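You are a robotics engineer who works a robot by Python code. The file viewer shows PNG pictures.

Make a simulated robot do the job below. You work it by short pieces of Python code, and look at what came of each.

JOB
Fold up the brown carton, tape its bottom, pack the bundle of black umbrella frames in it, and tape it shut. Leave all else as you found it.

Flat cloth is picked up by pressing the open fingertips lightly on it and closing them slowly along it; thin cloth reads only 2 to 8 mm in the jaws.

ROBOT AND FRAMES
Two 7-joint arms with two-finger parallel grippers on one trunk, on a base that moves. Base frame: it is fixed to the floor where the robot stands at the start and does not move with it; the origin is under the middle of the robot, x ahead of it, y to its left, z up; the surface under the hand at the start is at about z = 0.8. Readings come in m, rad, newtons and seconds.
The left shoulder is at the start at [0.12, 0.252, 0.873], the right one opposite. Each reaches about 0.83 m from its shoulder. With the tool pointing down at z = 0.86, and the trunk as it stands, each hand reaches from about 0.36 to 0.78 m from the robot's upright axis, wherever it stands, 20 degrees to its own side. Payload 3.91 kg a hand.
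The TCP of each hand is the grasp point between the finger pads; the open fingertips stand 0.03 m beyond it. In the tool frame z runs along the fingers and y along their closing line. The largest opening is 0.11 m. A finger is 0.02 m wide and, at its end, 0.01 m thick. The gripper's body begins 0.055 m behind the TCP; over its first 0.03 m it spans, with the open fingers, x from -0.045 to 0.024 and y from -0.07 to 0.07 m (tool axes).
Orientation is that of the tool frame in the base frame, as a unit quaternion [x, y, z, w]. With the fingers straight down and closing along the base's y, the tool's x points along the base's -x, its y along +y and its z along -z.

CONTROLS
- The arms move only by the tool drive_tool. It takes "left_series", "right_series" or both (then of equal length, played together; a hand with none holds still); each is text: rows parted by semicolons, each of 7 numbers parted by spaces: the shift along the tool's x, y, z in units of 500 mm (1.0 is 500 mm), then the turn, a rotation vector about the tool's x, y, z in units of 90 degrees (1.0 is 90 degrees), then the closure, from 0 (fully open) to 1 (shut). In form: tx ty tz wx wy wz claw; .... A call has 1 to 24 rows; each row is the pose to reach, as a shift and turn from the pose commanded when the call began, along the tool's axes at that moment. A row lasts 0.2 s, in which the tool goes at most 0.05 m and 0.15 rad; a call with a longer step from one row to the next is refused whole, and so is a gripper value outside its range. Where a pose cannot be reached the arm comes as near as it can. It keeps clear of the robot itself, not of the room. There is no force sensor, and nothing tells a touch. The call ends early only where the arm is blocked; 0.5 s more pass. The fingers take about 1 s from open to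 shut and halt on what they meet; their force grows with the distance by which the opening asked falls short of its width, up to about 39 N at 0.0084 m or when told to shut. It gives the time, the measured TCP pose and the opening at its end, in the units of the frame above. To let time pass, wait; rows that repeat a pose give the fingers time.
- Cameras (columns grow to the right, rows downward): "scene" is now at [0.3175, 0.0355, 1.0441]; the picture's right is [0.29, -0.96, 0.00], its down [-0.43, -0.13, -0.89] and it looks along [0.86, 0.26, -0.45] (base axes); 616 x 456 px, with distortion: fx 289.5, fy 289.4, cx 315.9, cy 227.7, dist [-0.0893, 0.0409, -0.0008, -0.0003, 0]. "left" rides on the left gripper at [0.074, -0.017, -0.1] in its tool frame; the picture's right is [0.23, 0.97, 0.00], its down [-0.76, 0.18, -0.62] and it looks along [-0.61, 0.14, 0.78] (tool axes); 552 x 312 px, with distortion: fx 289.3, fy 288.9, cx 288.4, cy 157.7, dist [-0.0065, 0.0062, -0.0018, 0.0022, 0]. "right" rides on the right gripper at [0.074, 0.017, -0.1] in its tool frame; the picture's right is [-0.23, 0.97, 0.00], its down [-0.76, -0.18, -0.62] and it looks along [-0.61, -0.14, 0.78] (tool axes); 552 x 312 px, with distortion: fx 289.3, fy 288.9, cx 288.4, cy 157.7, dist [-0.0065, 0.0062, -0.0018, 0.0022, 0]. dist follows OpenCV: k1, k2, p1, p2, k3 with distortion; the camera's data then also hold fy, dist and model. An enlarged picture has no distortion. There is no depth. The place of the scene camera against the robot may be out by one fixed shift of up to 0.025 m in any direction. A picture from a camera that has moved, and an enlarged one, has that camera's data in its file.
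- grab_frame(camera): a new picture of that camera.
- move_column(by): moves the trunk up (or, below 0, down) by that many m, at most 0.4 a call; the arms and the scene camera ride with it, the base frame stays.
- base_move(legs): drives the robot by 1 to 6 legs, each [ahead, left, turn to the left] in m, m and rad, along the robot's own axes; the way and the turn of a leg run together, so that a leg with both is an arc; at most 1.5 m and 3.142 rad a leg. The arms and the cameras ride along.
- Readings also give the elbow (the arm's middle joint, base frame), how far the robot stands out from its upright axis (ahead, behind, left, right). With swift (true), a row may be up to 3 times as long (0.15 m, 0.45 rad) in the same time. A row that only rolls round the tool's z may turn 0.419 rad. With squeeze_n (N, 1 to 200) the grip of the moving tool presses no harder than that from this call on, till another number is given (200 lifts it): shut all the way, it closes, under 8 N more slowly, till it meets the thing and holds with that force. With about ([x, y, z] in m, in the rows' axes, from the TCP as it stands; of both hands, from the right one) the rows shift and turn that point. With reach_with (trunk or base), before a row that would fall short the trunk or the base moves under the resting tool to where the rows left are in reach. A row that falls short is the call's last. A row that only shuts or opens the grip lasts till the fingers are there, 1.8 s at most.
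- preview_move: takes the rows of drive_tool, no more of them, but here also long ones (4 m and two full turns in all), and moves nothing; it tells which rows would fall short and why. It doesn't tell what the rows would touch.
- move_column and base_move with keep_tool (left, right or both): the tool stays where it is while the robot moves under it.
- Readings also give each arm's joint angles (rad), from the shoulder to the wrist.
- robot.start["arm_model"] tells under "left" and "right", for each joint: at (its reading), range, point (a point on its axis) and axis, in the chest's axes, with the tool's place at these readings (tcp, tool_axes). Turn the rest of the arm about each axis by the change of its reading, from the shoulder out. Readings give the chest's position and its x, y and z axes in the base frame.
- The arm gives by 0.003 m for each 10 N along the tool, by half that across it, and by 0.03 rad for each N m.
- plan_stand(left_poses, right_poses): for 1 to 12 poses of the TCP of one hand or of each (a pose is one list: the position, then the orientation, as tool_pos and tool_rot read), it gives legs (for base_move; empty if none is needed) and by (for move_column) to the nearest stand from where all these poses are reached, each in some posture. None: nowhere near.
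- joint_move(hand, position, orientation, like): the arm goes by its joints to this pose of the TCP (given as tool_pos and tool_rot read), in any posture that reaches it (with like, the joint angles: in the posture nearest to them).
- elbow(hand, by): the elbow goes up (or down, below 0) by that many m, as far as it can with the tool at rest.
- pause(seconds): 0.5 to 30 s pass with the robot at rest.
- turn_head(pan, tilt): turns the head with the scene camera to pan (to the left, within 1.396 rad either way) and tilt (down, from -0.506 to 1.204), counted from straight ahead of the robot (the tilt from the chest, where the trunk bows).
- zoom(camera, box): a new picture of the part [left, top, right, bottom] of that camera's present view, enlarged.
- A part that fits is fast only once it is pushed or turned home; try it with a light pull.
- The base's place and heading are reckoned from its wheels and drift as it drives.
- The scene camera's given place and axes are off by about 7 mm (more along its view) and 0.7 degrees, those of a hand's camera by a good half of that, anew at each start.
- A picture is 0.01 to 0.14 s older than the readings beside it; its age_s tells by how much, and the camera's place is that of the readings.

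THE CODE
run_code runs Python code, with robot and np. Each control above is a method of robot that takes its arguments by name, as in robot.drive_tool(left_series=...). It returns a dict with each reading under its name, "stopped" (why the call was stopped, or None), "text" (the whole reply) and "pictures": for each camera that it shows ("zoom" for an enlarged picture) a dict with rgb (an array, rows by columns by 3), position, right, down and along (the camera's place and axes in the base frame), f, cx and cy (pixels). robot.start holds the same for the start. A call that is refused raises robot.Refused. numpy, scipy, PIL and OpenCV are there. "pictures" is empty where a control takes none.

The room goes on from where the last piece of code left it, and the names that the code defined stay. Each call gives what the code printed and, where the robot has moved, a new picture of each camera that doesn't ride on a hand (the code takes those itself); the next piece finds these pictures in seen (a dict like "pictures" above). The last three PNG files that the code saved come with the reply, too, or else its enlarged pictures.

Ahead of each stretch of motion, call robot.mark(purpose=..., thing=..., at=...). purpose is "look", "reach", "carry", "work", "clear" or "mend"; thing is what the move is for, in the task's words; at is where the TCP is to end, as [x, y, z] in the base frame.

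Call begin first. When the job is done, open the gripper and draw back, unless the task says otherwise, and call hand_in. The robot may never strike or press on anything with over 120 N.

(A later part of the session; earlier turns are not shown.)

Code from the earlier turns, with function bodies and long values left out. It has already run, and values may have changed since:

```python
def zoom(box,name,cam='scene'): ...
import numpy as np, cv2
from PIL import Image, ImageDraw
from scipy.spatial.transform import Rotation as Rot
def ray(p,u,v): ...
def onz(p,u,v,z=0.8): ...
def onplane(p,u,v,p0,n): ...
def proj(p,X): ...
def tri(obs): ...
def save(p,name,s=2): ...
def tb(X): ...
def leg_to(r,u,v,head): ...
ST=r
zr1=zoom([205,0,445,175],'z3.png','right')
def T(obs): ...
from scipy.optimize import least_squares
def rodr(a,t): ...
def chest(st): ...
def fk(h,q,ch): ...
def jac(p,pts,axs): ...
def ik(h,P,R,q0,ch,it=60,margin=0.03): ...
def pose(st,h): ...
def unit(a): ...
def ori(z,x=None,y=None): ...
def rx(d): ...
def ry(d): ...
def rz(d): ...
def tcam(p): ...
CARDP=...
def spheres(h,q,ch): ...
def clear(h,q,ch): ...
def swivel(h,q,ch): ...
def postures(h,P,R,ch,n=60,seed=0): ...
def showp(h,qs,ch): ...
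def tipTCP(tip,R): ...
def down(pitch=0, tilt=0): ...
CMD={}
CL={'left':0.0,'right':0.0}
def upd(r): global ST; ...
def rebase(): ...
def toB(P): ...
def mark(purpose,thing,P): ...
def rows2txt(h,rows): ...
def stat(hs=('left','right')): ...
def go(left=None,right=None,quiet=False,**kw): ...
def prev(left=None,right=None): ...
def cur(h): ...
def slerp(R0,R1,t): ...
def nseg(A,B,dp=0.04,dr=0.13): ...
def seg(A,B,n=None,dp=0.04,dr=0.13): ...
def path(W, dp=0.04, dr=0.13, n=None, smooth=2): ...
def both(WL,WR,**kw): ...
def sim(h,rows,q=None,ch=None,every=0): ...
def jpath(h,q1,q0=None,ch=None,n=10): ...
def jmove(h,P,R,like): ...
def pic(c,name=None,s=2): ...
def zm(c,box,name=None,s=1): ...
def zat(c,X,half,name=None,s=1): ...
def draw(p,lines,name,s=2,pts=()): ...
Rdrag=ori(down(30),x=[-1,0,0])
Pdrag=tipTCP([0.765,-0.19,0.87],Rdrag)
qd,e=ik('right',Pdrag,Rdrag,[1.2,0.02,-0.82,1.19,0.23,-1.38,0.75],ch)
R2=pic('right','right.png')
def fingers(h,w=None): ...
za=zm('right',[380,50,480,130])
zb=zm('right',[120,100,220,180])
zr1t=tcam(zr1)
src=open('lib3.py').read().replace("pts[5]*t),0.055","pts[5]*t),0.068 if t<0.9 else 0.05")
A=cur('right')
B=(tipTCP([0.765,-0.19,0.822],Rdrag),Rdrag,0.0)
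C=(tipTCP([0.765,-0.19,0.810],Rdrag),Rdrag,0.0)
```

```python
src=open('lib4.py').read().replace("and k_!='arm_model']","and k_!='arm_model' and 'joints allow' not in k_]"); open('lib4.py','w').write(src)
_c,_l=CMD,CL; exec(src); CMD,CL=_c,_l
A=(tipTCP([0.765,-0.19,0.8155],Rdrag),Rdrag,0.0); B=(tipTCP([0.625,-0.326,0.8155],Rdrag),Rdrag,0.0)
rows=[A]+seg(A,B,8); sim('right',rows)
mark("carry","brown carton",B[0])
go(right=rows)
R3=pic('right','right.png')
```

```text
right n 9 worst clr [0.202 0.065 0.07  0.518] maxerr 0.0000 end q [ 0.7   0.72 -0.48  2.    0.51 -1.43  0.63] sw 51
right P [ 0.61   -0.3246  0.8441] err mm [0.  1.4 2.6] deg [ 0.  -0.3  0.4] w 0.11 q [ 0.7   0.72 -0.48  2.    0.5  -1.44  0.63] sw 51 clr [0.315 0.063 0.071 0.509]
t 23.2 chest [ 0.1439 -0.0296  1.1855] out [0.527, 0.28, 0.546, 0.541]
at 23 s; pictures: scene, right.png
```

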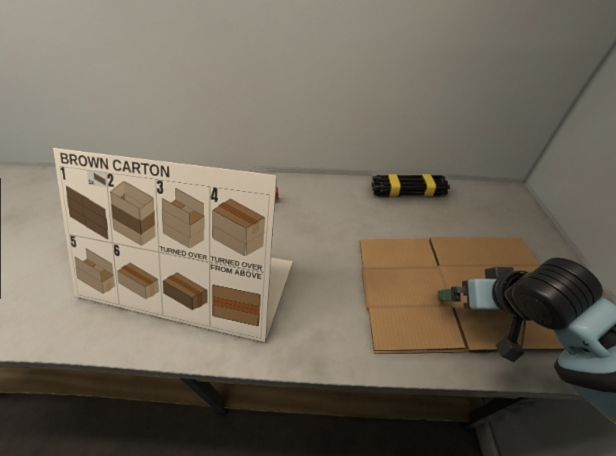

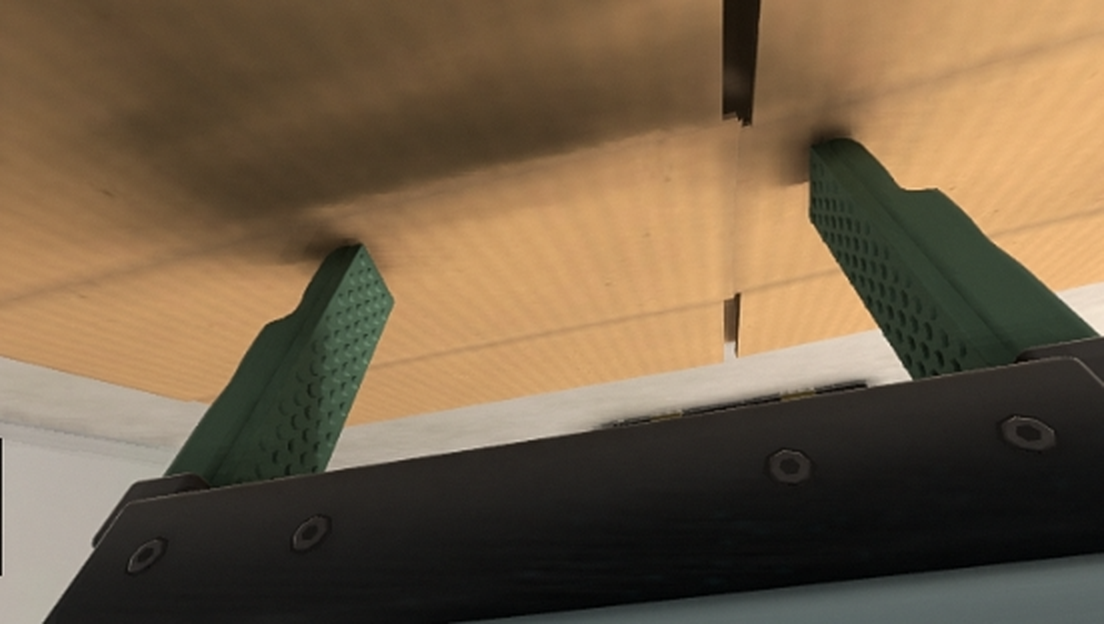

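```python
z1=zm('scene',[345,225,485,360],'z1.png',2)
S6=pic('scene')
print('R3 slot ends',onz(R3,370,62,0.812),onz(R3,366,148,0.812))
ch=chest(ST)
def corner(P,R,x,y): return P+R@np.array([x,y,0.03])
def tcp_from_corner(C,R,x,y): return np.array(C)-R@np.array([x,y,0.03])
def lowy(R): return 0.01 if R[2,1]<0 else -0.01
def arcR(al,vL,uc,pre=0.005,L=0.245,W=0.173):
    a=np.radians(al); R=ori(down(22+18*al/90,-8),x=[0,1,0])
    lag=0.004+0.018*min(al/30,1)
    C=[uc-0.005,vL-L-W*np.cos(a)+pre-0.008*np.sin(a)-lag*0.14,max(0.804,0.808+W*np.sin(a)-lag)]
    return (tcp_from_corner(C,R,0.01,lowy(R)),R,1.0)
rows=[arcR(a,-0.11,0.645) for a in np.arange(0,101,10)]
for q in postures('right',rows[0][0],rows[0][1],ch,n=16):
    if q[5]<0 and -60<swivel('right',q,ch)<40:
        showp('right',[q],ch); sim('right',rows,q)
```

```text
R3 slot ends [ 0.6046 -0.281   0.812 ] [ 0.7065 -0.277   0.812 ]
[ 1.07 -0.11  0.89  1.58 -0.37 -1.59  0.67] sw -35 elb [ 0.38 -0.27  0.93] clr [0.317 0.065 0.061 0.293]
right n 11 worst clr [0.245 0.065 0.061 0.031] maxerr 0.0000 end q [ 0.87 -0.37  0.36  2.2  -0.34 -1.76  1.03] sw -28
[ 1.04 -0.09  0.85  1.58 -0.34 -1.6   0.7 ] sw -32 elb [ 0.38 -0.28  0.92] clr [0.324 0.065 0.061 0.314]
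right n 11 worst clr [0.246 0.065 0.061 0.03 ] maxerr 0.0000 end q [ 0.87 -0.37  0.36  2.2  -0.34 -1.76  1.03] sw -28
[ 0.78  0.28  0.38  1.58  0.14 -1.65  1.19] sw 6 elb [ 0.31 -0.39  0.9 ] clr [0.449 0.065 0.061 0.359]
right n 11 worst clr [0.293 0.065 0.061 0.101] maxerr 0.0000 end q [ 0.78  0.02  0.11  2.2  -0.05 -1.85  1.46] sw -1
at 23 s; pictures: z1.png
```

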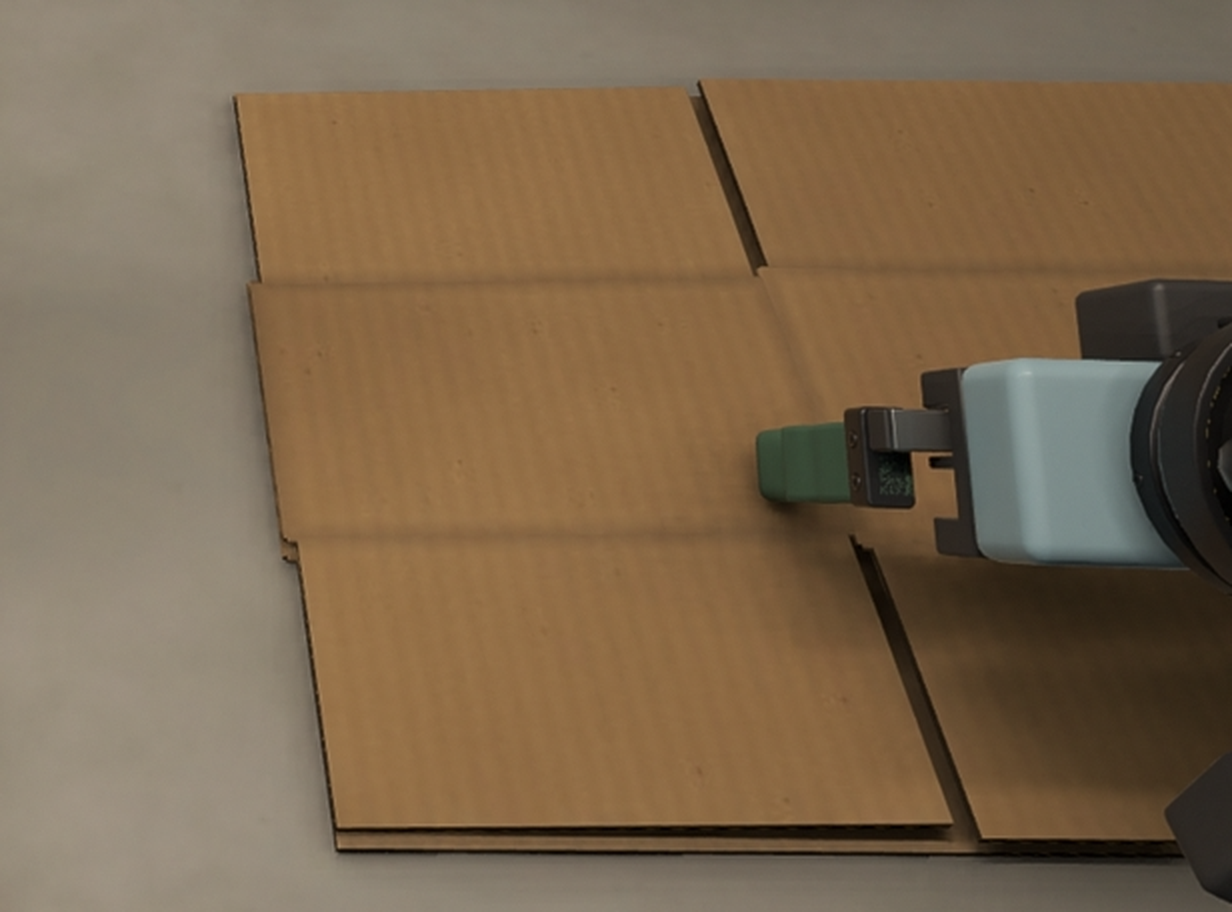

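```python
for n,uv in dict(cBL=(248,284),cFL=(283,539),FL=(336,827),BL=(234,96),sFe=(858,540),sBe=(760,268),sF=(950,825),sB=(698,80)).items():
    print(n,onz(z1,uv[0]/2-.25,uv[1]/2-.25,0.813))
A=cur('right')
Ph,Rh,_=arcR(0,-0.109,0.65); Ph=Ph+[0,-0.015,0.035]
Rmid=slerp(A[1],Rh,0.15)
up=(A[0]+[0,-0.01,0.045],Rmid,1.0)
rows=seg(A,up,3); q=sim('right',rows)
qh,e=ik('right',Ph,Rh,[0.85,0.17,0.5,1.58,0.0,-1.65,1.05],ch); showp('right',[qh],ch); jpath('right',qh,q,n=6)
mark("reach","right fold of the brown carton",Ph)
go(right=rows); jmove('right',Ph,Rh,qh)
R4=pic('right','right.png')
```

```text
cBL [ 0.6895 -0.1076  0.813 ]
cFL [ 0.5944 -0.1122  0.813 ]
FL [ 0.5085 -0.12    0.813 ]
BL [ 0.7752 -0.1079  0.813 ]
sFe [ 0.6022 -0.287   0.813 ]
sBe [ 0.7043 -0.2832  0.813 ]
sF [ 0.5168 -0.2873  0.813 ]
sB [ 0.7913 -0.2821  0.813 ]
right n 3 worst clr [0.318 0.064 0.085 0.411] maxerr 0.0000 end q [ 0.73  0.7  -0.38  2.07  0.52 -1.6   0.82] sw 47
[ 0.9   0.21  0.51  1.58  0.01 -1.73  1.04] sw -5 elb [ 0.34 -0.37  0.91] clr [0.419 0.051 0.076 0.273]
0.0 [ 0.61  -0.336  0.886] dev 0.000 [0.322 0.068 0.117 0.411]
0.2 [ 0.644 -0.377  0.914] dev 0.041 [0.358 0.086 0.124 0.388]
0.3 [ 0.664 -0.421  0.933] dev 0.066 [0.385 0.105 0.114 0.365]
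0.5 [ 0.672 -0.464  0.938] dev 0.073 [0.411 0.111 0.104 0.342]
0.7 [ 0.669 -0.501  0.929] dev 0.064 [0.44  0.082 0.093 0.319]
0.8 [ 0.658 -0.529  0.906] dev 0.038 [0.442 0.062 0.084 0.296]
1.0 [ 0.643 -0.544  0.872] dev 0.000 [0.419 0.051 0.076 0.273]
right P [ 0.6088 -0.335   0.8864] err mm [-1.2  1.  -0.1] deg [-0.1 -0.1  0.1] w 0.0 q [ 0.73  0.7  -0.38  2.07  0.52 -1.59  0.82] sw 47 clr [0.323 0.068 0.117 0.414]
t 24.3 chest [ 0.1442 -0.0298  1.1855] out [0.526, 0.28, 0.546, 0.536]
right P [ 0.6426 -0.5435  0.8722] err mm [-0.1  0.1  0.7] deg [ 0.  -0.2 -0.1] w 0.0 q [ 0.9   0.21  0.51  1.58  0.01 -1.73  1.04] sw -5 clr [0.418 0.052 0.075 0.277]
t 26.6 chest [ 0.1442 -0.0297  1.1852] out [0.569, 0.28, 0.546, 0.548]
at 27 s; pictures: scene, right.png
```

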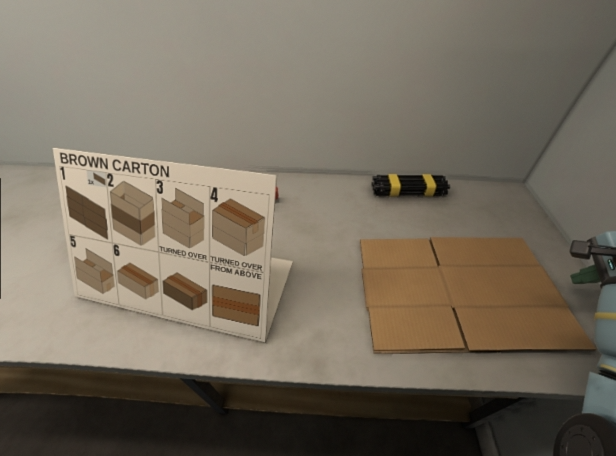

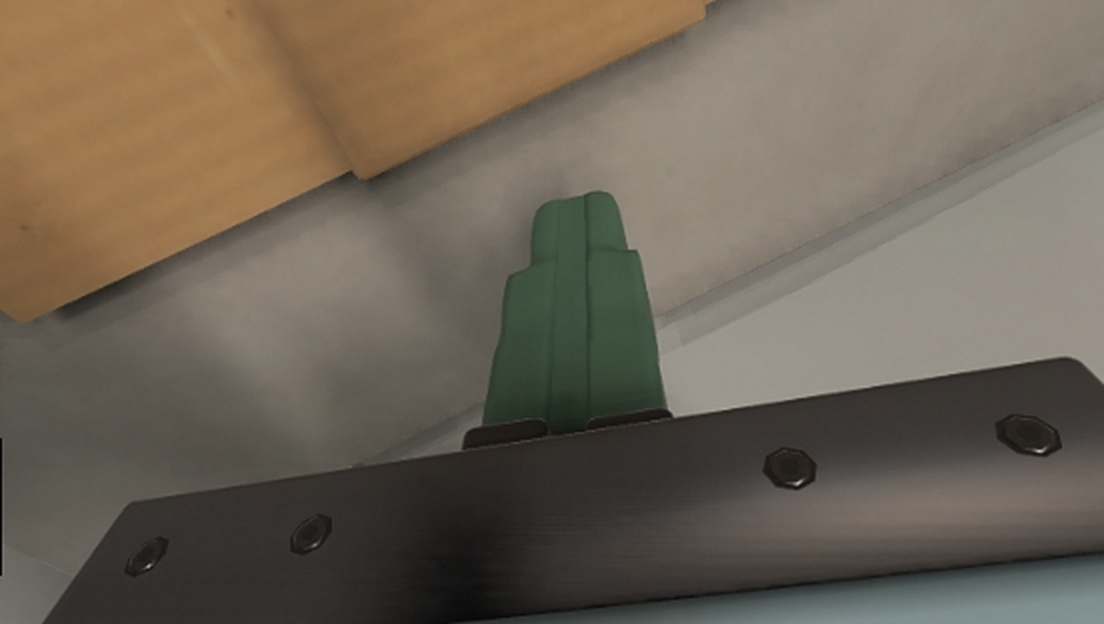

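```python
z2=zm('scene',[480,225,616,360],'z1.png',2)
print('near',onz(R4,181,90,0.817),'far',onz(R4,352.5,8.5,0.817),'FR',onz(R4,12,161,0.817))
ch=chest(ST)
Rstop=ori([0.44,-0.47,-0.765],x=[0,1,0])
def stopL(vL,uc,dz=0.0):
    # the carton-side, near corner of the tip; the lowest corner stays 2 mm above the bench
    y=lowy(Rstop); C=np.array([uc,vL,0.8035+0.02*abs(Rstop[2,0])+dz])
    return (tcp_from_corner(C,Rstop,-0.01,y),Rstop,1.0)
Ps=stopL(-0.098,0.637,0.05)[0]; print(Ps,Rstop)
ql,e=ik('left',Ps,Rstop,[0.97,0.0,-0.6,1.8,0.5,-1.6,-0.9],ch); showp('left',[ql],ch); jpath('left',ql)
sim('left',[stopL(-0.11,0.637)],ql)
```

```text
near [ 0.6105 -0.5241  0.817 ] far [ 0.7114 -0.5202  0.817 ] FR [ 0.5264 -0.5234  0.817 ]
[ 0.6348 -0.0751  0.8855] [[ 0.2344  0.8668  0.4401]
 [ 0.8826  0.     -0.4701]
 [-0.4075  0.4986 -0.7651]]
[ 0.9   0.   -0.66  1.72  0.38 -1.41 -0.91] sw 18 elb [0.35 0.2  0.9 ] clr [0.001 0.38  0.064 0.405]
0.0 [0.513 0.352 1.341] dev 0.000 [0.356 0.487 0.46  0.152]
0.1 [0.513 0.451 1.287] dev 0.110 [0.32  0.495 0.449 0.197]
0.2 [0.509 0.523 1.205] dev 0.218 [0.269 0.502 0.433 0.242]
0.3 [0.509 0.559 1.106] dev 0.312 [0.218 0.5   0.348 0.287]
0.4 [0.517 0.555 1.002] dev 0.380 [0.165 0.486 0.243 0.331]
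0.5 [0.535 0.511 0.907] dev 0.413 [0.095 0.46  0.147 0.376]
0.6 [0.562 0.432 0.833] dev 0.406 [0.007 0.426 0.073 0.421]
0.7 [0.593 0.324 0.788] dev 0.358 [-0.029  0.392  0.031  0.466]
0.8 [0.622 0.197 0.781] dev 0.270 [-0.038  0.366  0.024  0.51 ]
0.9 [0.639 0.06  0.814] dev 0.148 [-0.037  0.359  0.043  0.555]
1.0 [ 0.635 -0.075  0.886] dev 0.000 [0.001 0.38  0.064 0.405]
left n 1 worst clr [0.022 0.38  0.044 0.394] maxerr 0.0000 end q [ 0.85 -0.01 -0.69  1.61  0.34 -1.27 -0.94] sw 18
at 27 s; pictures: z1.png
```

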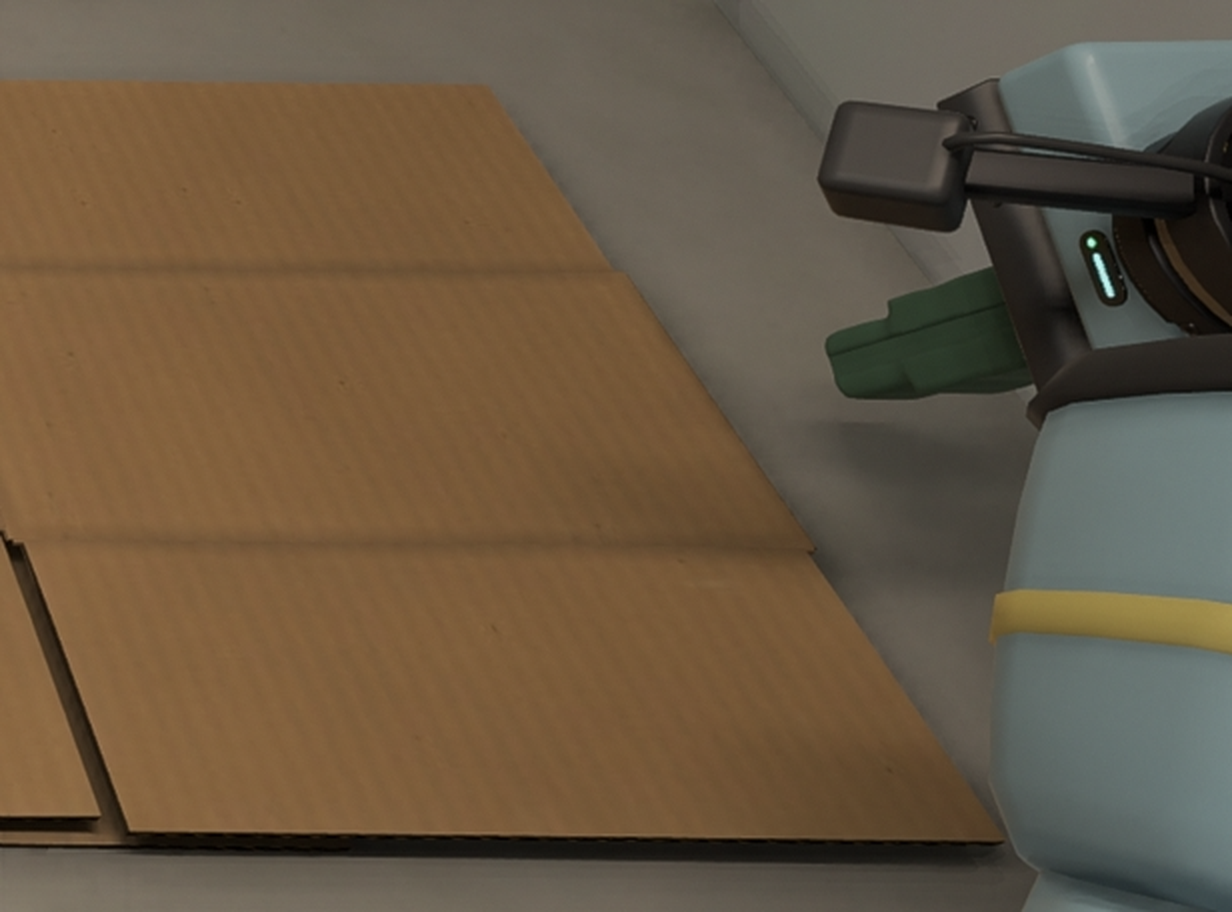

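```python
def clrs(h,q,ch):
    S=spheres(h,q,ch); return np.round(np.linalg.norm(S[:,None,:3]-CARDP[None],axis=2).min(1)-S[:,3],3)
q,e=ik('left',stopL(-0.11,0.637)[0],Rstop,ql,ch); print(clrs('left',q,ch))
A=cur('left')
best=[]
q0=np.array(ST['left_joint angles'])
def jeval(h,q0,q1,ch,n=12):
    p0=fk(h,q0,ch)[0]; p1=fk(h,q1,ch)[0]; d=unit(p1-p0); w=np.full(4,9.); dev=0; zmin=9
    for t in np.linspace(0,1,n+1):
        q=q0*(1-t)+q1*t; p=fk(h,q,ch)[0]; e=p-p0; s=np.clip(e@d,0,np.linalg.norm(p1-p0)); dev=max(dev,np.linalg.norm(e-d*s)); w=np.minimum(w,clear(h,q,ch)); zmin=min(zmin,p[2])
    return np.round(w,3),round(dev,3),round(min(p0[2],p1[2])-zmin,3)
for Pm in ([0.58,-0.12,1.2],[0.56,-0.14,1.1],[0.58,0.05,1.3],[0.6,-0.14,1.02]):
    Pm=np.array(Pm); print(Pm)
    for q in postures('left',Pm,Rstop,ch,n=14):
        if q[5]<0 and q[1]<1.5: print(np.round(q,2),'sw %.0f'%swivel('left',q,ch),jeval('left',q0,q,ch))
rows=path([A,(np.array([0.55,0.0,1.3]),slerp(A[1],Rstop,0.6),0.5),(np.array([0.6,-0.15,1.1]),Rstop,1.0),stopL(-0.11,0.637,0.04)])
sim('left',rows,every=2)
```

```text
[0.359 0.292 0.225 0.144 0.116 0.081 0.047 0.022 0.036 0.05  0.096 0.094
 0.096 0.025]
[ 0.58 -0.12  1.2 ]
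[ 1.63 -0.17 -0.65  1.78  0.75 -1.98 -0.43] sw 35 (array([0.002, 0.327, 0.134, 0.03 ]), np.float64(0.331), np.float64(0.188))
[ 1.63 -0.17 -0.65  1.78  0.75 -1.98 -0.43] sw 35 (array([0.002, 0.327, 0.134, 0.031]), np.float64(0.331), np.float64(0.188))
[ 1.63 -0.17 -0.65  1.78  0.75 -1.98 -0.43] sw 35 (array([0.002, 0.327, 0.134, 0.031]), np.float64(0.331), np.float64(0.188))
[ 1.63 -0.16 -0.66  1.78  0.76 -1.97 -0.43] sw 35 (array([0.003, 0.327, 0.135, 0.037]), np.float64(0.33), np.float64(0.187))
[ 1.67 -0.12 -0.7   1.78  0.82 -1.93 -0.38] sw 39 (array([0.01 , 0.327, 0.143, 0.075]), np.float64(0.323), np.float64(0.179))
[ 0.56 -0.14  1.1 ]
[0.58 0.05 1.3 ]
[ 1.91  0.32 -0.56  1.85  1.34 -1.97 -0.4 ] sw 43 (array([0.159, 0.379, 0.228, 0.036]), np.float64(0.207), np.float64(0.14))
[ 1.92  0.32 -0.56  1.85  1.34 -1.97 -0.39] sw 43 (array([0.159, 0.379, 0.229, 0.038]), np.float64(0.207), np.float64(0.14))
[ 1.93  0.33 -0.58  1.85  1.36 -1.95 -0.39] sw 45 (array([0.16 , 0.38 , 0.232, 0.059]), np.float64(0.205), np.float64(0.138))
[ 1.93  0.34 -0.58  1.85  1.36 -1.95 -0.39] sw 45 (array([0.16 , 0.38 , 0.232, 0.061]), np.float64(0.205), np.float64(0.138))
[ 0.6  -0.14  1.02]
[ 0.99 -0.37 -0.55  1.8   0.13 -1.79 -0.95] sw 2 (array([-0.026,  0.36 ,  0.052,  0.03 ]), np.float64(0.443), np.float64(0.206))
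[ 0.99 -0.37 -0.55  1.8   0.13 -1.79 -0.95] sw 2 (array([-0.026,  0.36 ,  0.053,  0.03 ]), np.float64(0.443), np.float64(0.206))
[ 0.99 -0.37 -0.55  1.8   0.14 -1.79 -0.95] sw 2 (array([-0.026,  0.36 ,  0.053,  0.03 ]), np.float64(0.443), np.float64(0.206))
[ 0.99 -0.37 -0.55  1.8   0.14 -1.79 -0.95] sw 2 (array([-0.026,  0.36 ,  0.053,  0.03 ]), np.float64(0.443), np.float64(0.206))
[ 0.99 -0.37 -0.56  1.8   0.14 -1.79 -0.95] sw 2 (array([-0.026,  0.36 ,  0.053,  0.033]), np.float64(0.443), np.float64(0.206))
0 [ 0.2   2.41  0.64  1.56  2.4  -1.77  0.36] sw 117 [0.353 0.487 0.461 0.152] e 0.0000
2 [ 0.16  2.48  0.76  1.67  2.42 -1.6   0.33] sw 123 [0.338 0.479 0.462 0.085] e 0.0000
4 [ 0.05  2.54  0.96  1.73  2.36 -1.48  0.33] sw 124 [0.323 0.471 0.459 0.03 ] e 0.0000
6 [-0.49  2.54  1.67  1.78  1.96 -1.67  0.51] sw 98 [0.302 0.463 0.423 0.03 ] e 0.0092
8 [-0.55  2.54  1.67  1.84  1.81 -1.47  0.47] sw 98 [0.278 0.446 0.418 0.03 ] e 0.0774
10 [-0.66  2.54  1.67  1.9   1.62 -1.32  0.43] sw 96 [0.237 0.424 0.408 0.03 ] e 0.1310
12 [-0.84  2.54  1.67  1.96  1.41 -1.23  0.34] sw 93 [0.17  0.401 0.39  0.03 ] e 0.1658
14 [-1.06  2.54  1.67  1.97  1.21 -1.18  0.2 ] sw 89 [0.089 0.381 0.319 0.03 ] e 0.1839
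16 [-1.12  2.54  1.46  2.08  1.05 -0.82 -0.01] sw 95 [0.056 0.421 0.232 0.03 ] e 0.1079
18 [-1.12  2.54  1.28  2.04  0.92 -0.68  0.04] sw 101 [0.021 0.412 0.176 0.03 ] e 0.1062
20 [-1.12  2.54  1.11  1.99  0.78 -0.55  0.13] sw 107 [-0.013  0.405  0.124  0.03 ] e 0.1139
left n 21 worst clr [-0.013  0.381  0.124  0.03 ] maxerr 0.1839 end q [-1.12  2.54  1.11  1.99  0.78 -0.55  0.13] sw 107
at 27 s; pictures: none, as the robot has not moved
```

```python
import io,contextlib
def simq(h,rows,q,ch):
    worst=np.full(4,9.); em=0
    for (P,R,c) in rows:
        q,e=ik(h,np.array(P),R,q,ch); worst=np.minimum(worst,clear(h,q,ch)); em=max(em,e)
    return q,np.round(worst,3),round(em,4)
Rv=ori([0.6,-0.4,-0.7],x=[0,1,0])
for Pm in ([0.56,0.05,1.22],[0.56,-0.05,1.22],[0.52,0.1,1.2]):
    Pm=np.array(Pm); print(Pm)
    for g in ([1.7,0.2,-0.8,1.8,0.9,-1.7,-0.4],[1.9,0.5,-1.2,1.8,1.1,-1.4,-0.2],[2.1,0.6,-1.6,1.8,1.3,-1.1,-0.1]):
        q,e=ik('left',Pm,Rv,g,ch)
        rows=path([(Pm,Rv,0.),(np.array([0.57,-0.15,1.05]),Rv,0.7),(np.array([0.62,-0.12,0.92]),Rstop,1.),stopL(-0.11,0.637,0.02)])
        qe,w,em=simq('left',rows,q,ch)
        print(np.round(q,2),'sw %.0f'%swivel('left',q,ch),jeval('left',q0,q,ch),'->',np.round(qe,2),'sw %.0f'%swivel('left',qe,ch),w,em)
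```

```text
[0.56 0.05 1.22]
[ 1.72  0.4  -0.64  2.2   1.11 -1.92 -0.35] sw 49 (array([0.131, 0.413, 0.205, 0.084]), np.float64(0.235), np.float64(0.111)) -> [ 1.24  0.26 -1.2   1.65  0.61 -1.09 -0.46] sw 55 [0.017 0.38  0.064 0.117] 0.0
[ 2.05  0.66 -1.04  2.2   1.32 -1.54 -0.21] sw 75 (array([0.159, 0.417, 0.28 , 0.152]), np.float64(0.207), np.float64(0.076)) -> [ 1.53  0.31 -1.56  1.65  0.71 -0.9  -0.17] sw 78 [0.016 0.38  0.064 0.314] 0.0
[ 2.39  0.75 -1.43  2.2   1.43 -1.24 -0.15] sw 94 (array([0.17 , 0.416, 0.321, 0.152]), np.float64(0.196), np.float64(0.058)) -> [ 1.78  0.28 -1.88  1.65  0.75 -0.73  0.09] sw 97 [0.018 0.38  0.064 0.314] 0.0
[ 0.56 -0.05  1.22]
[ 1.8   0.15 -0.81  2.04  0.95 -1.91 -0.26] sw 55 (array([0.078, 0.372, 0.188, 0.093]), np.float64(0.271), np.float64(0.148)) -> [ 1.26  0.27 -1.22  1.65  0.62 -1.08 -0.44] sw 56 [0.017 0.38  0.064 0.141] 0.0
[ 2.1   0.35 -1.13  2.04  1.19 -1.58 -0.07] sw 80 (array([0.108, 0.375, 0.25 , 0.152]), np.float64(0.237), np.float64(0.106)) -> [ 1.54  0.31 -1.58  1.65  0.72 -0.89 -0.16] sw 79 [0.016 0.38  0.064 0.455] 0.0
[ 2.4   0.43 -1.45  2.04  1.34 -1.28  0.02] sw 100 (array([0.131, 0.377, 0.287, 0.152]), np.float64(0.214), np.float64(0.075)) -> [ 1.79  0.27 -1.89  1.65  0.75 -0.72  0.1 ] sw 98 [0.018 0.38  0.064 0.463] 0.0
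[0.52 0.1  1.2 ]
[ 1.62  0.54 -0.52  2.39  1.23 -1.95 -0.31] sw 47 (array([0.166, 0.461, 0.21 , 0.057]), np.float64(0.215), np.float64(0.08)) -> [ 1.23  0.26 -1.19  1.65  0.6  -1.09 -0.47] sw 54 [0.017 0.38  0.064 0.08 ] 0.0
[ 2.    0.86 -0.98  2.39  1.39 -1.51 -0.19] sw 74 (array([0.191, 0.463, 0.298, 0.122]), np.float64(0.19), np.float64(0.047)) -> [ 1.53  0.31 -1.56  1.65  0.71 -0.91 -0.18] sw 78 [0.016 0.38  0.064 0.131] 0.0
[ 2.4   0.95 -1.42  2.39  1.47 -1.23 -0.15] sw 91 (array([0.199, 0.461, 0.343, 0.122]), np.float64(0.184), np.float64(0.032)) -> [ 1.77  0.28 -1.87  1.65  0.75 -0.73  0.08] sw 97 [0.018 0.38  0.064 0.131] 0.0
at 27 s; pictures: none, as the robot has not moved
```

```python
Pm=np.array([0.52,0.09,1.2]); qm,e=ik('left',Pm,Rv,[2.15,0.88,-1.15,2.38,1.42,-1.4,-0.17],ch); print(qm,jeval('left',q0,qm,ch))
Rstop=ori([0.49,-0.45,-0.745],x=[0,1,0])
H=stopL(-0.108,0.64,0.025)
mark("reach","left fold of the brown carton",H[0])
jmove('left',Pm,Rv,qm)
rows=path([cur('left'),(np.array([0.56,-0.15,1.06]),Rv,0.7),(np.array([0.615,-0.12,0.92]),Rstop,1.),H])
sim('left',rows); t=prev(left=rows)
```

```text
[ 2.1523  0.8718 -1.1545  2.3854  1.4062 -1.4064 -0.1467] (array([0.191, 0.459, 0.315, 0.128]), np.float64(0.189), np.float64(0.042))
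left P [0.5203 0.0908 1.1987] err mm [ 0.3  0.8 -1.3] deg [ 0.  -0.1  0. ] w 0.1098 q [ 2.15  0.87 -1.14  2.38  1.4  -1.42 -0.15] sw 81 clr [0.238 0.513 0.358 0.131]
t 31.5 chest [ 0.1439 -0.0299  1.1846] out [0.569, 0.28, 0.561, 0.548]
left n 13 worst clr [0.018 0.384 0.065 0.141] maxerr 0.0000 end q [ 1.64  0.31 -1.7   1.68  0.65 -0.87 -0.02] sw 86
every row is in reach
at 31 s; pictures: scene
```

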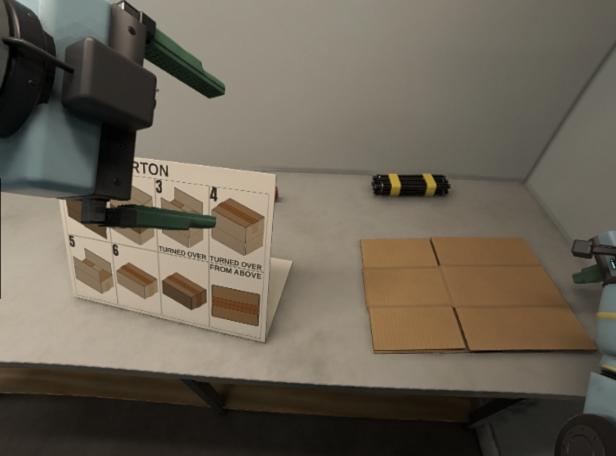

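```python
L2=pic('left','z1.png')
go(left=rows)
L3=pic('left','left.png')
```

```text
left P [ 0.6353 -0.0852  0.8609] err mm [-0.8  0.4  0.8] deg [-0.1  0.2  0.1] w 0.0 q [ 1.62  0.31 -1.69  1.67  0.64 -0.87 -0.03] sw 85 clr [0.017 0.386 0.065 0.71 ]
t 34.5 chest [ 0.1421 -0.0298  1.1859] out [0.569, 0.28, 0.386, 0.548]
at 34 s; pictures: scene, z1.png, left.png
```

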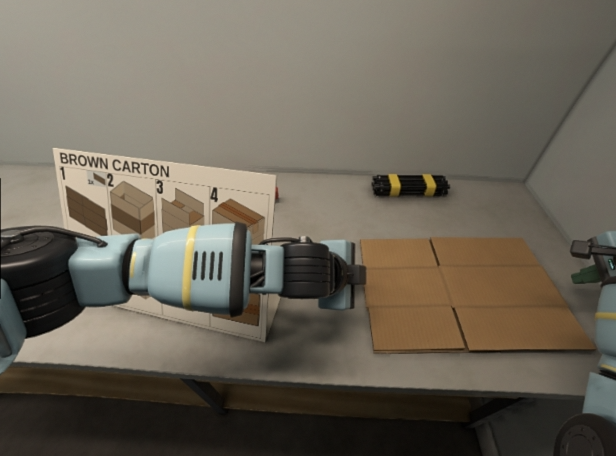

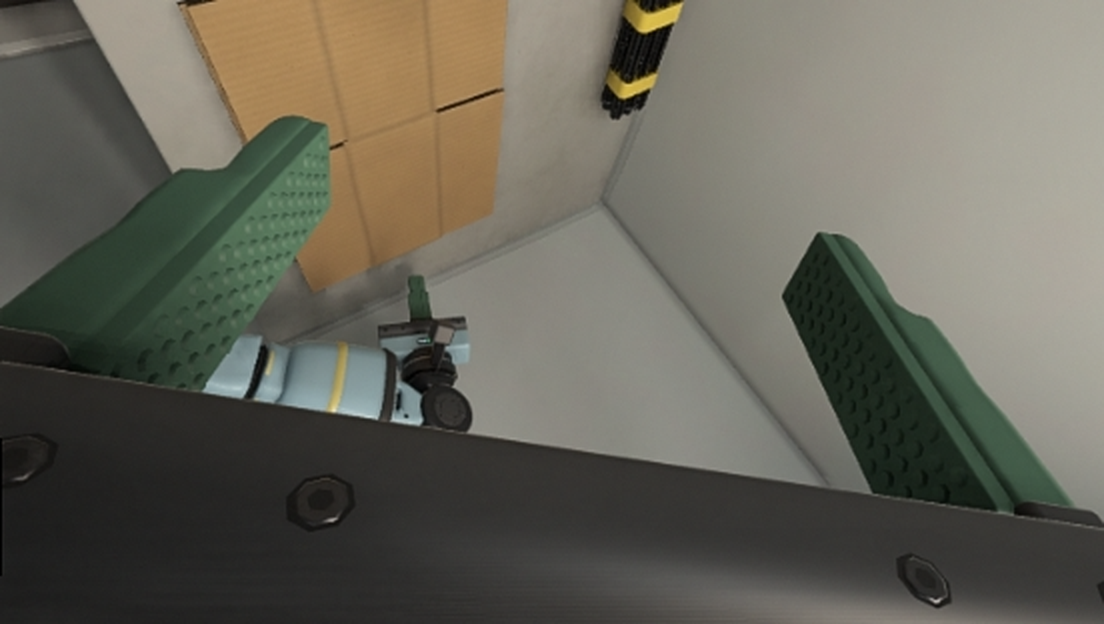

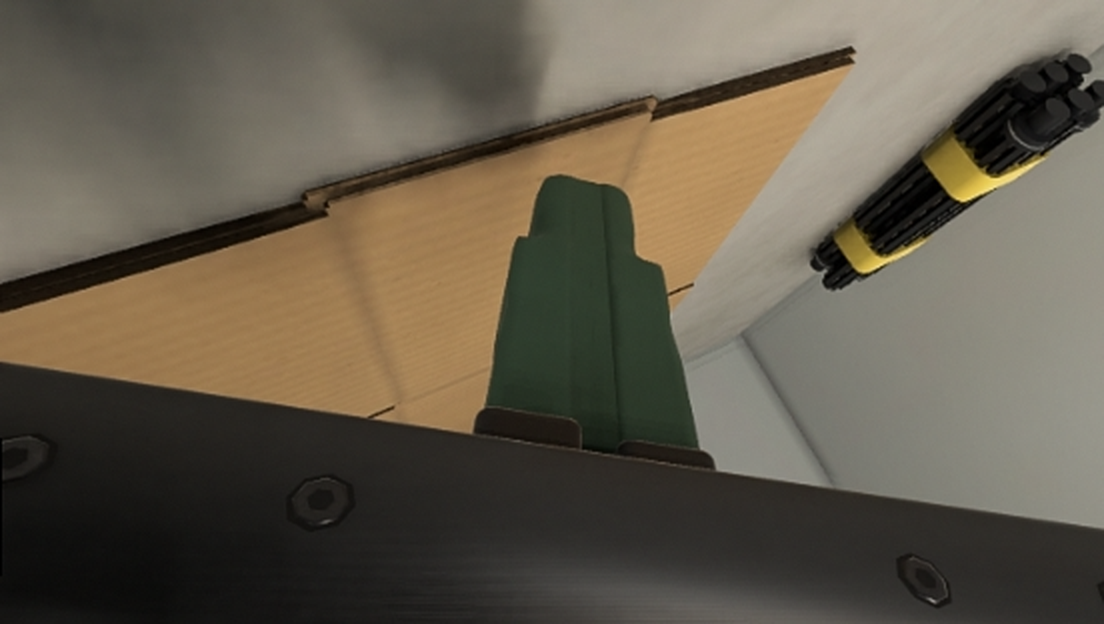

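```python
z3=zm('left',[135,30,345,140],'z1.png',2)
for uv,z in [((151.5,96),0.802),((163.5,106),0.813),((327,48),0.802),((326,59.5),0.813)]: print(onz(L3,*uv,z))
z1t=z1
print(tri([(L3,163.5,106),(z1t,141.5,269.5)]),tri([(L3,326,59.5),(z1t,124,142)]),tri([(L3,427,31),(z1t,117,48)]))
draw(z3,fingers('left'),'z1.png',2)
```

```text
[ 0.5924 -0.1035  0.802 ]
[ 0.5957 -0.0983  0.813 ]
[ 0.6976 -0.1012  0.802 ]
[ 0.6886 -0.0966  0.813 ]
(array([ 0.5976, -0.1132,  0.8039]), [0.0016, 0.0016]) (array([ 0.6974, -0.109 ,  0.8039]), [0.0012, 0.0012]) (array([ 0.7858, -0.1081,  0.8041]), [0.0027, 0.0027])
at 34 s; pictures: z1.png
```

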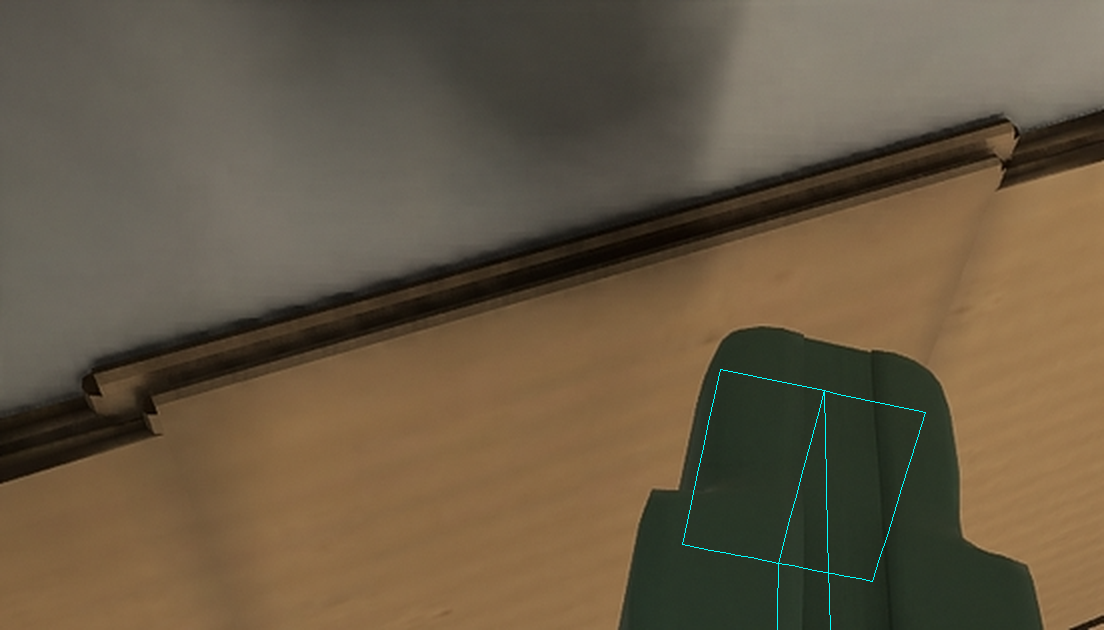

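```python
# nominal camera frames in tool axes
def camtool(p,P,R): return R.T@(p['position']-P), R.T@np.stack([p['right'],p['down'],p['along']],1)
NOM={}
for h in ('left','right'):
    p=pic(h); NOM[h]=camtool(p,*pose(ST,h)); print(h,NOM[h])
im=L2['rgb']
Image.fromarray(np.hstack([im[50:115,140:180],im[105:170,385:425]])).resize((80*12,65*12),Image.BICUBIC).save('z1.png')
```

```text
left (array([ 0.0746, -0.0171, -0.1003]), array([[ 0.2272, -0.7623, -0.6061],
       [ 0.9738,  0.1752,  0.1445],
       [-0.004 , -0.6231,  0.7822]]))
right (array([ 0.0751,  0.0185, -0.0992]), array([[-0.2255, -0.7622, -0.6069],
       [ 0.9743, -0.1766, -0.1401],
       [-0.0004, -0.6227,  0.7823]]))
at 34 s; pictures: z1.png
```

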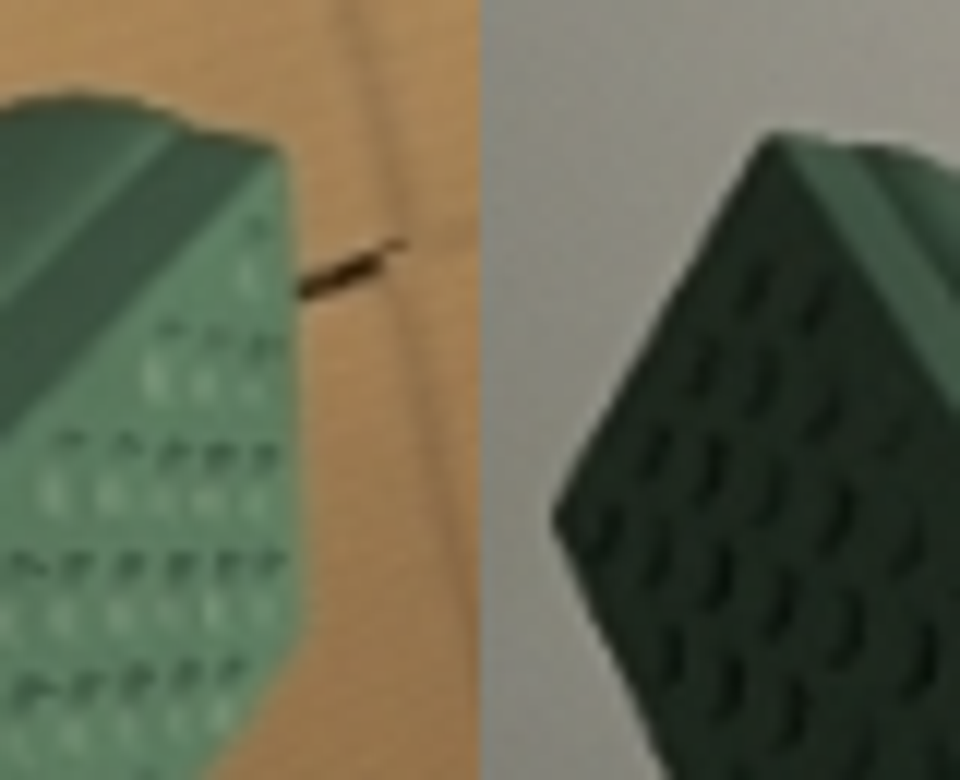

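```python
def mk(p,t,Rm):
    q=dict(p); q['position']=t; q['right'],q['down'],q['along']=Rm[:,0],Rm[:,1],Rm[:,2]; return q
def orth(M):
    u_,s_,v_=np.linalg.svd(M); return u_@v_
NOMc={'left':(np.array([0.0742,-0.017,-0.1]),orth(np.array([[0.2265,-0.762,-0.6065],[0.974,0.177,0.1415],[0,-0.623,0.782]]))),
      'right':(np.array([0.0742,0.017,-0.1]),orth(np.array([[-0.2265,-0.762,-0.6065],[0.974,-0.177,-0.1415],[0,-0.623,0.782]])))}
OB={'left':[(L2,(163.3,61.6),(0.01,-0.055,0.03)),(L2,(164.8,103.7),(-0.01,-0.055,0.03)),(L2,(408.8,115.3),(0.01,0.055,0.03)),(L2,(390.3,147.8),(-0.01,0.055,0.03))],
    'right':[(za,(177.5,88.5),(0.01,0.055,0.03)),(za,(176.5,237),(-0.01,0.055,0.03)),(zb,(321,83.5),(0.01,-0.055,0.03)),(zb,(383,198.5),(-0.01,-0.055,0.03))]}
CAL={}
for h in OB:
    t0,R0=NOMc[h]
    def res(x):
        Rm=R0@Rot.from_rotvec(x[3:]).as_matrix(); t=t0+R0@x[:3]
        r=[(proj(mk(p,t,Rm),X)[0]-uv)*289.3/p['f']/0.6 for p,uv,X in OB[h]]
        return np.r_[np.ravel(r),x[:3]/0.003,x[3:]/0.005]
    s=least_squares(res,np.zeros(6)); CAL[h]=s.x; print(h,s.x,np.round(s.fun,1))
CAL['scene']=np.zeros(6)
def fix(p,c):
    Rm=np.stack([p['right'],p['down'],p['along']],1); x=CAL[c]
    return mk(p,p['position']+Rm@x[:3],Rm@Rot.from_rotvec(x[3:]).as_matrix())
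def pic(c,name=None,s=2):
    p=fix(tcam(robot.grab_frame(camera=c)['pictures'][c]),c)
    if name: save(p,name,s)
    return p
def zm(c,box,name=None,s=1):
    p=fix(tcam(robot.zoom(camera=c,box=[int(b) for b in box])['pictures']['zoom']),c)
    if name: save(p,name,s)
    return p
L3c=fix(L3,'left'); R4c=fix(R4,'right'); z3c=fix(z3,'left')
for uv,z in [((47,187),0.802),((79,203),0.813),((505,58),0.802),((500,83),0.813)]: print(onz(z3c,*uv,z))
print('right near',onz(R4c,181,90,0.817),'far',onz(R4c,352.5,8.5,0.817))
print(tri([(z3c,79,203),(z1t,141.5,269.5)]),tri([(L3c,427,31),(z1t,117,48)]),tri([(R4c,181,90),(z2,408,274)]),tri([(R4c,352.5,8.5),(z2,312,136)]))
```

```text
left [-0.0001  0.0004  0.0166 -0.0019 -0.0004 -0.0014] [ 0.3 -0.2  0.4  0.5  0.1 -1.1 -0.9  0.9 -0.   0.1  5.5 -0.4 -0.1 -0.3]
right [-0.0009 -0.0005  0.0043 -0.0005 -0.0008  0.002 ] [ 0.1 -0.  -0.5  0.3 -0.4 -1.1  0.8  0.9 -0.3 -0.2  1.4 -0.1 -0.2  0.4]
[ 0.5983 -0.1139  0.802 ]
[ 0.6019 -0.1053  0.813 ]
[ 0.6983 -0.1102  0.802 ]
[ 0.6878 -0.1031  0.813 ]
right near [ 0.6108 -0.5248  0.817 ] far [ 0.7092 -0.5212  0.817 ]
(array([ 0.6008, -0.1144,  0.8052]), [0.002, 0.002]) (array([ 0.7763, -0.1093,  0.81  ]), [0.0013, 0.0013]) (array([ 0.6091, -0.5286,  0.8137]), [0.0024, 0.0024]) (array([ 0.7062, -0.5193,  0.8214]), [0.0003, 0.0003])
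at 34 s; pictures: none, as the robot has not moved
```

```python
def arcR(al,v0,uc,W=0.173):
    a=np.radians(al); R=ori(down(22+18*al/90,-8),x=[0,1,0])
    lag=0.005+0.018*min(al/30,1)
    C=[uc,v0+W*(1-np.cos(a))-0.010*np.sin(a)-(lag-0.005)*0.14,max(0.8035,0.8085+W*np.sin(a)-lag)]
    return (tcp_from_corner(C,R,0.01,lowy(R)),R,1.0)
SL=stopL(-0.109,0.638); SR0=arcR(0,-0.536,0.648); SR1=arcR(0,-0.519,0.648)
mark("work","brown carton: squeeze its folds together",SR1[0])
go(left=seg(cur('left'),SL,2),right=seg(cur('right'),SR0,2)+seg(SR0,SR1,3))
L4=pic('left','left.png'); R5=pic('right','right.png')
```

```text
left P [ 0.6337 -0.0856  0.8343] err mm [-0.4  1.  -0.8] deg [-0.1  0.2  0.1] w 0.0 q [ 1.57  0.3  -1.7   1.63  0.59 -0.84 -0.02] sw 84 clr [0.016 0.388 0.04  0.698]
right P [ 0.6458 -0.5238  0.8365] err mm [0.1 1.3 0.5] deg [-0.3 -0.2  0. ] w 0.0 q [ 0.86  0.16  0.5   1.56 -0.01 -1.64  1.06] sw -5 clr [0.408 0.07  0.061 0.365]
t 36.0 chest [ 0.1422 -0.0299  1.1859] out [0.571, 0.28, 0.383, 0.53]
at 36 s; pictures: scene, left.png, right.png
```

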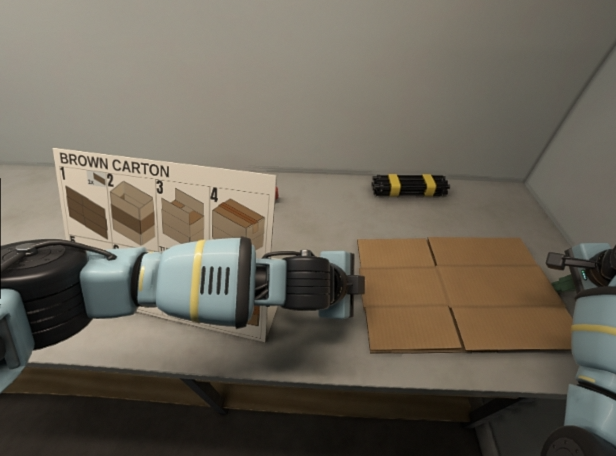

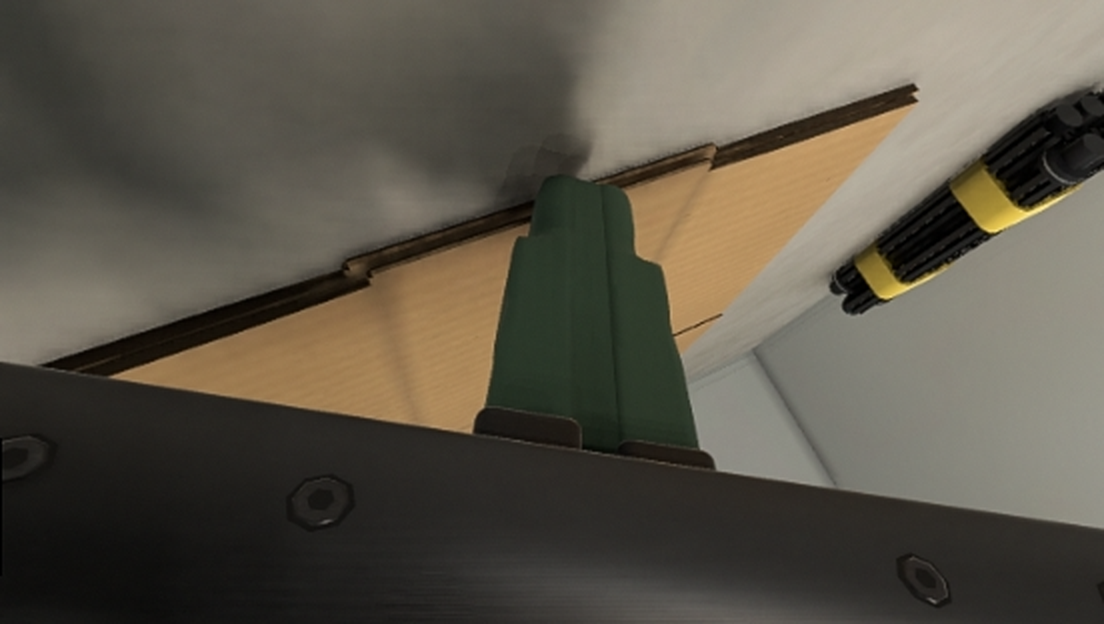

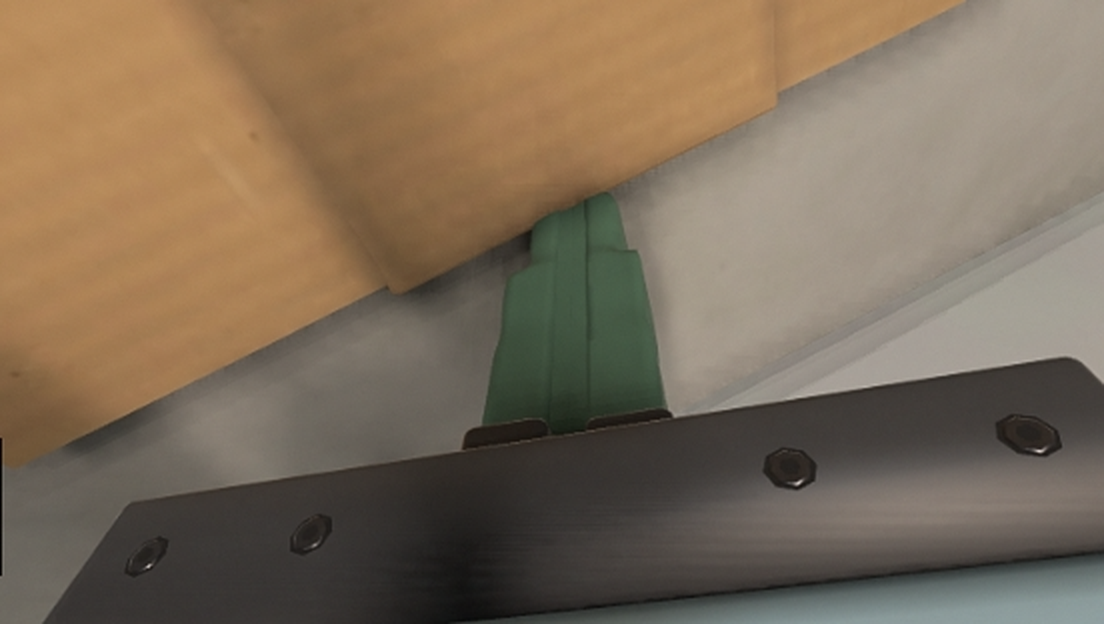

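```python
SL=stopL(-0.109,0.638,-0.001)
go(left=[SL],right=[arcR(0,-0.515,0.648),arcR(0,-0.512,0.648),arcR(2,-0.512,0.648)])
L4=pic('left','left.png'); R5=pic('right','right.png')
```

```text
left P [ 0.6343 -0.0857  0.8351] err mm [0.2 0.8 1. ] deg [-0.1  0.2  0.1] w 0.0 q [ 1.57  0.3  -1.7   1.63  0.59 -0.84 -0.02] sw 84 clr [0.016 0.388 0.039 0.696]
right P [ 0.6447 -0.5178  0.8416] err mm [-0.7  0.7  0.8] deg [-0.   0.3  0.1] w 0.0 q [ 0.86  0.15  0.49  1.58 -0.02 -1.66  1.06] sw -6 clr [0.404 0.077 0.067 0.344]
t 37.1 chest [ 0.1422 -0.0299  1.1858] out [0.571, 0.28, 0.383, 0.523]
at 37 s; pictures: scene, left.png, right.png
```

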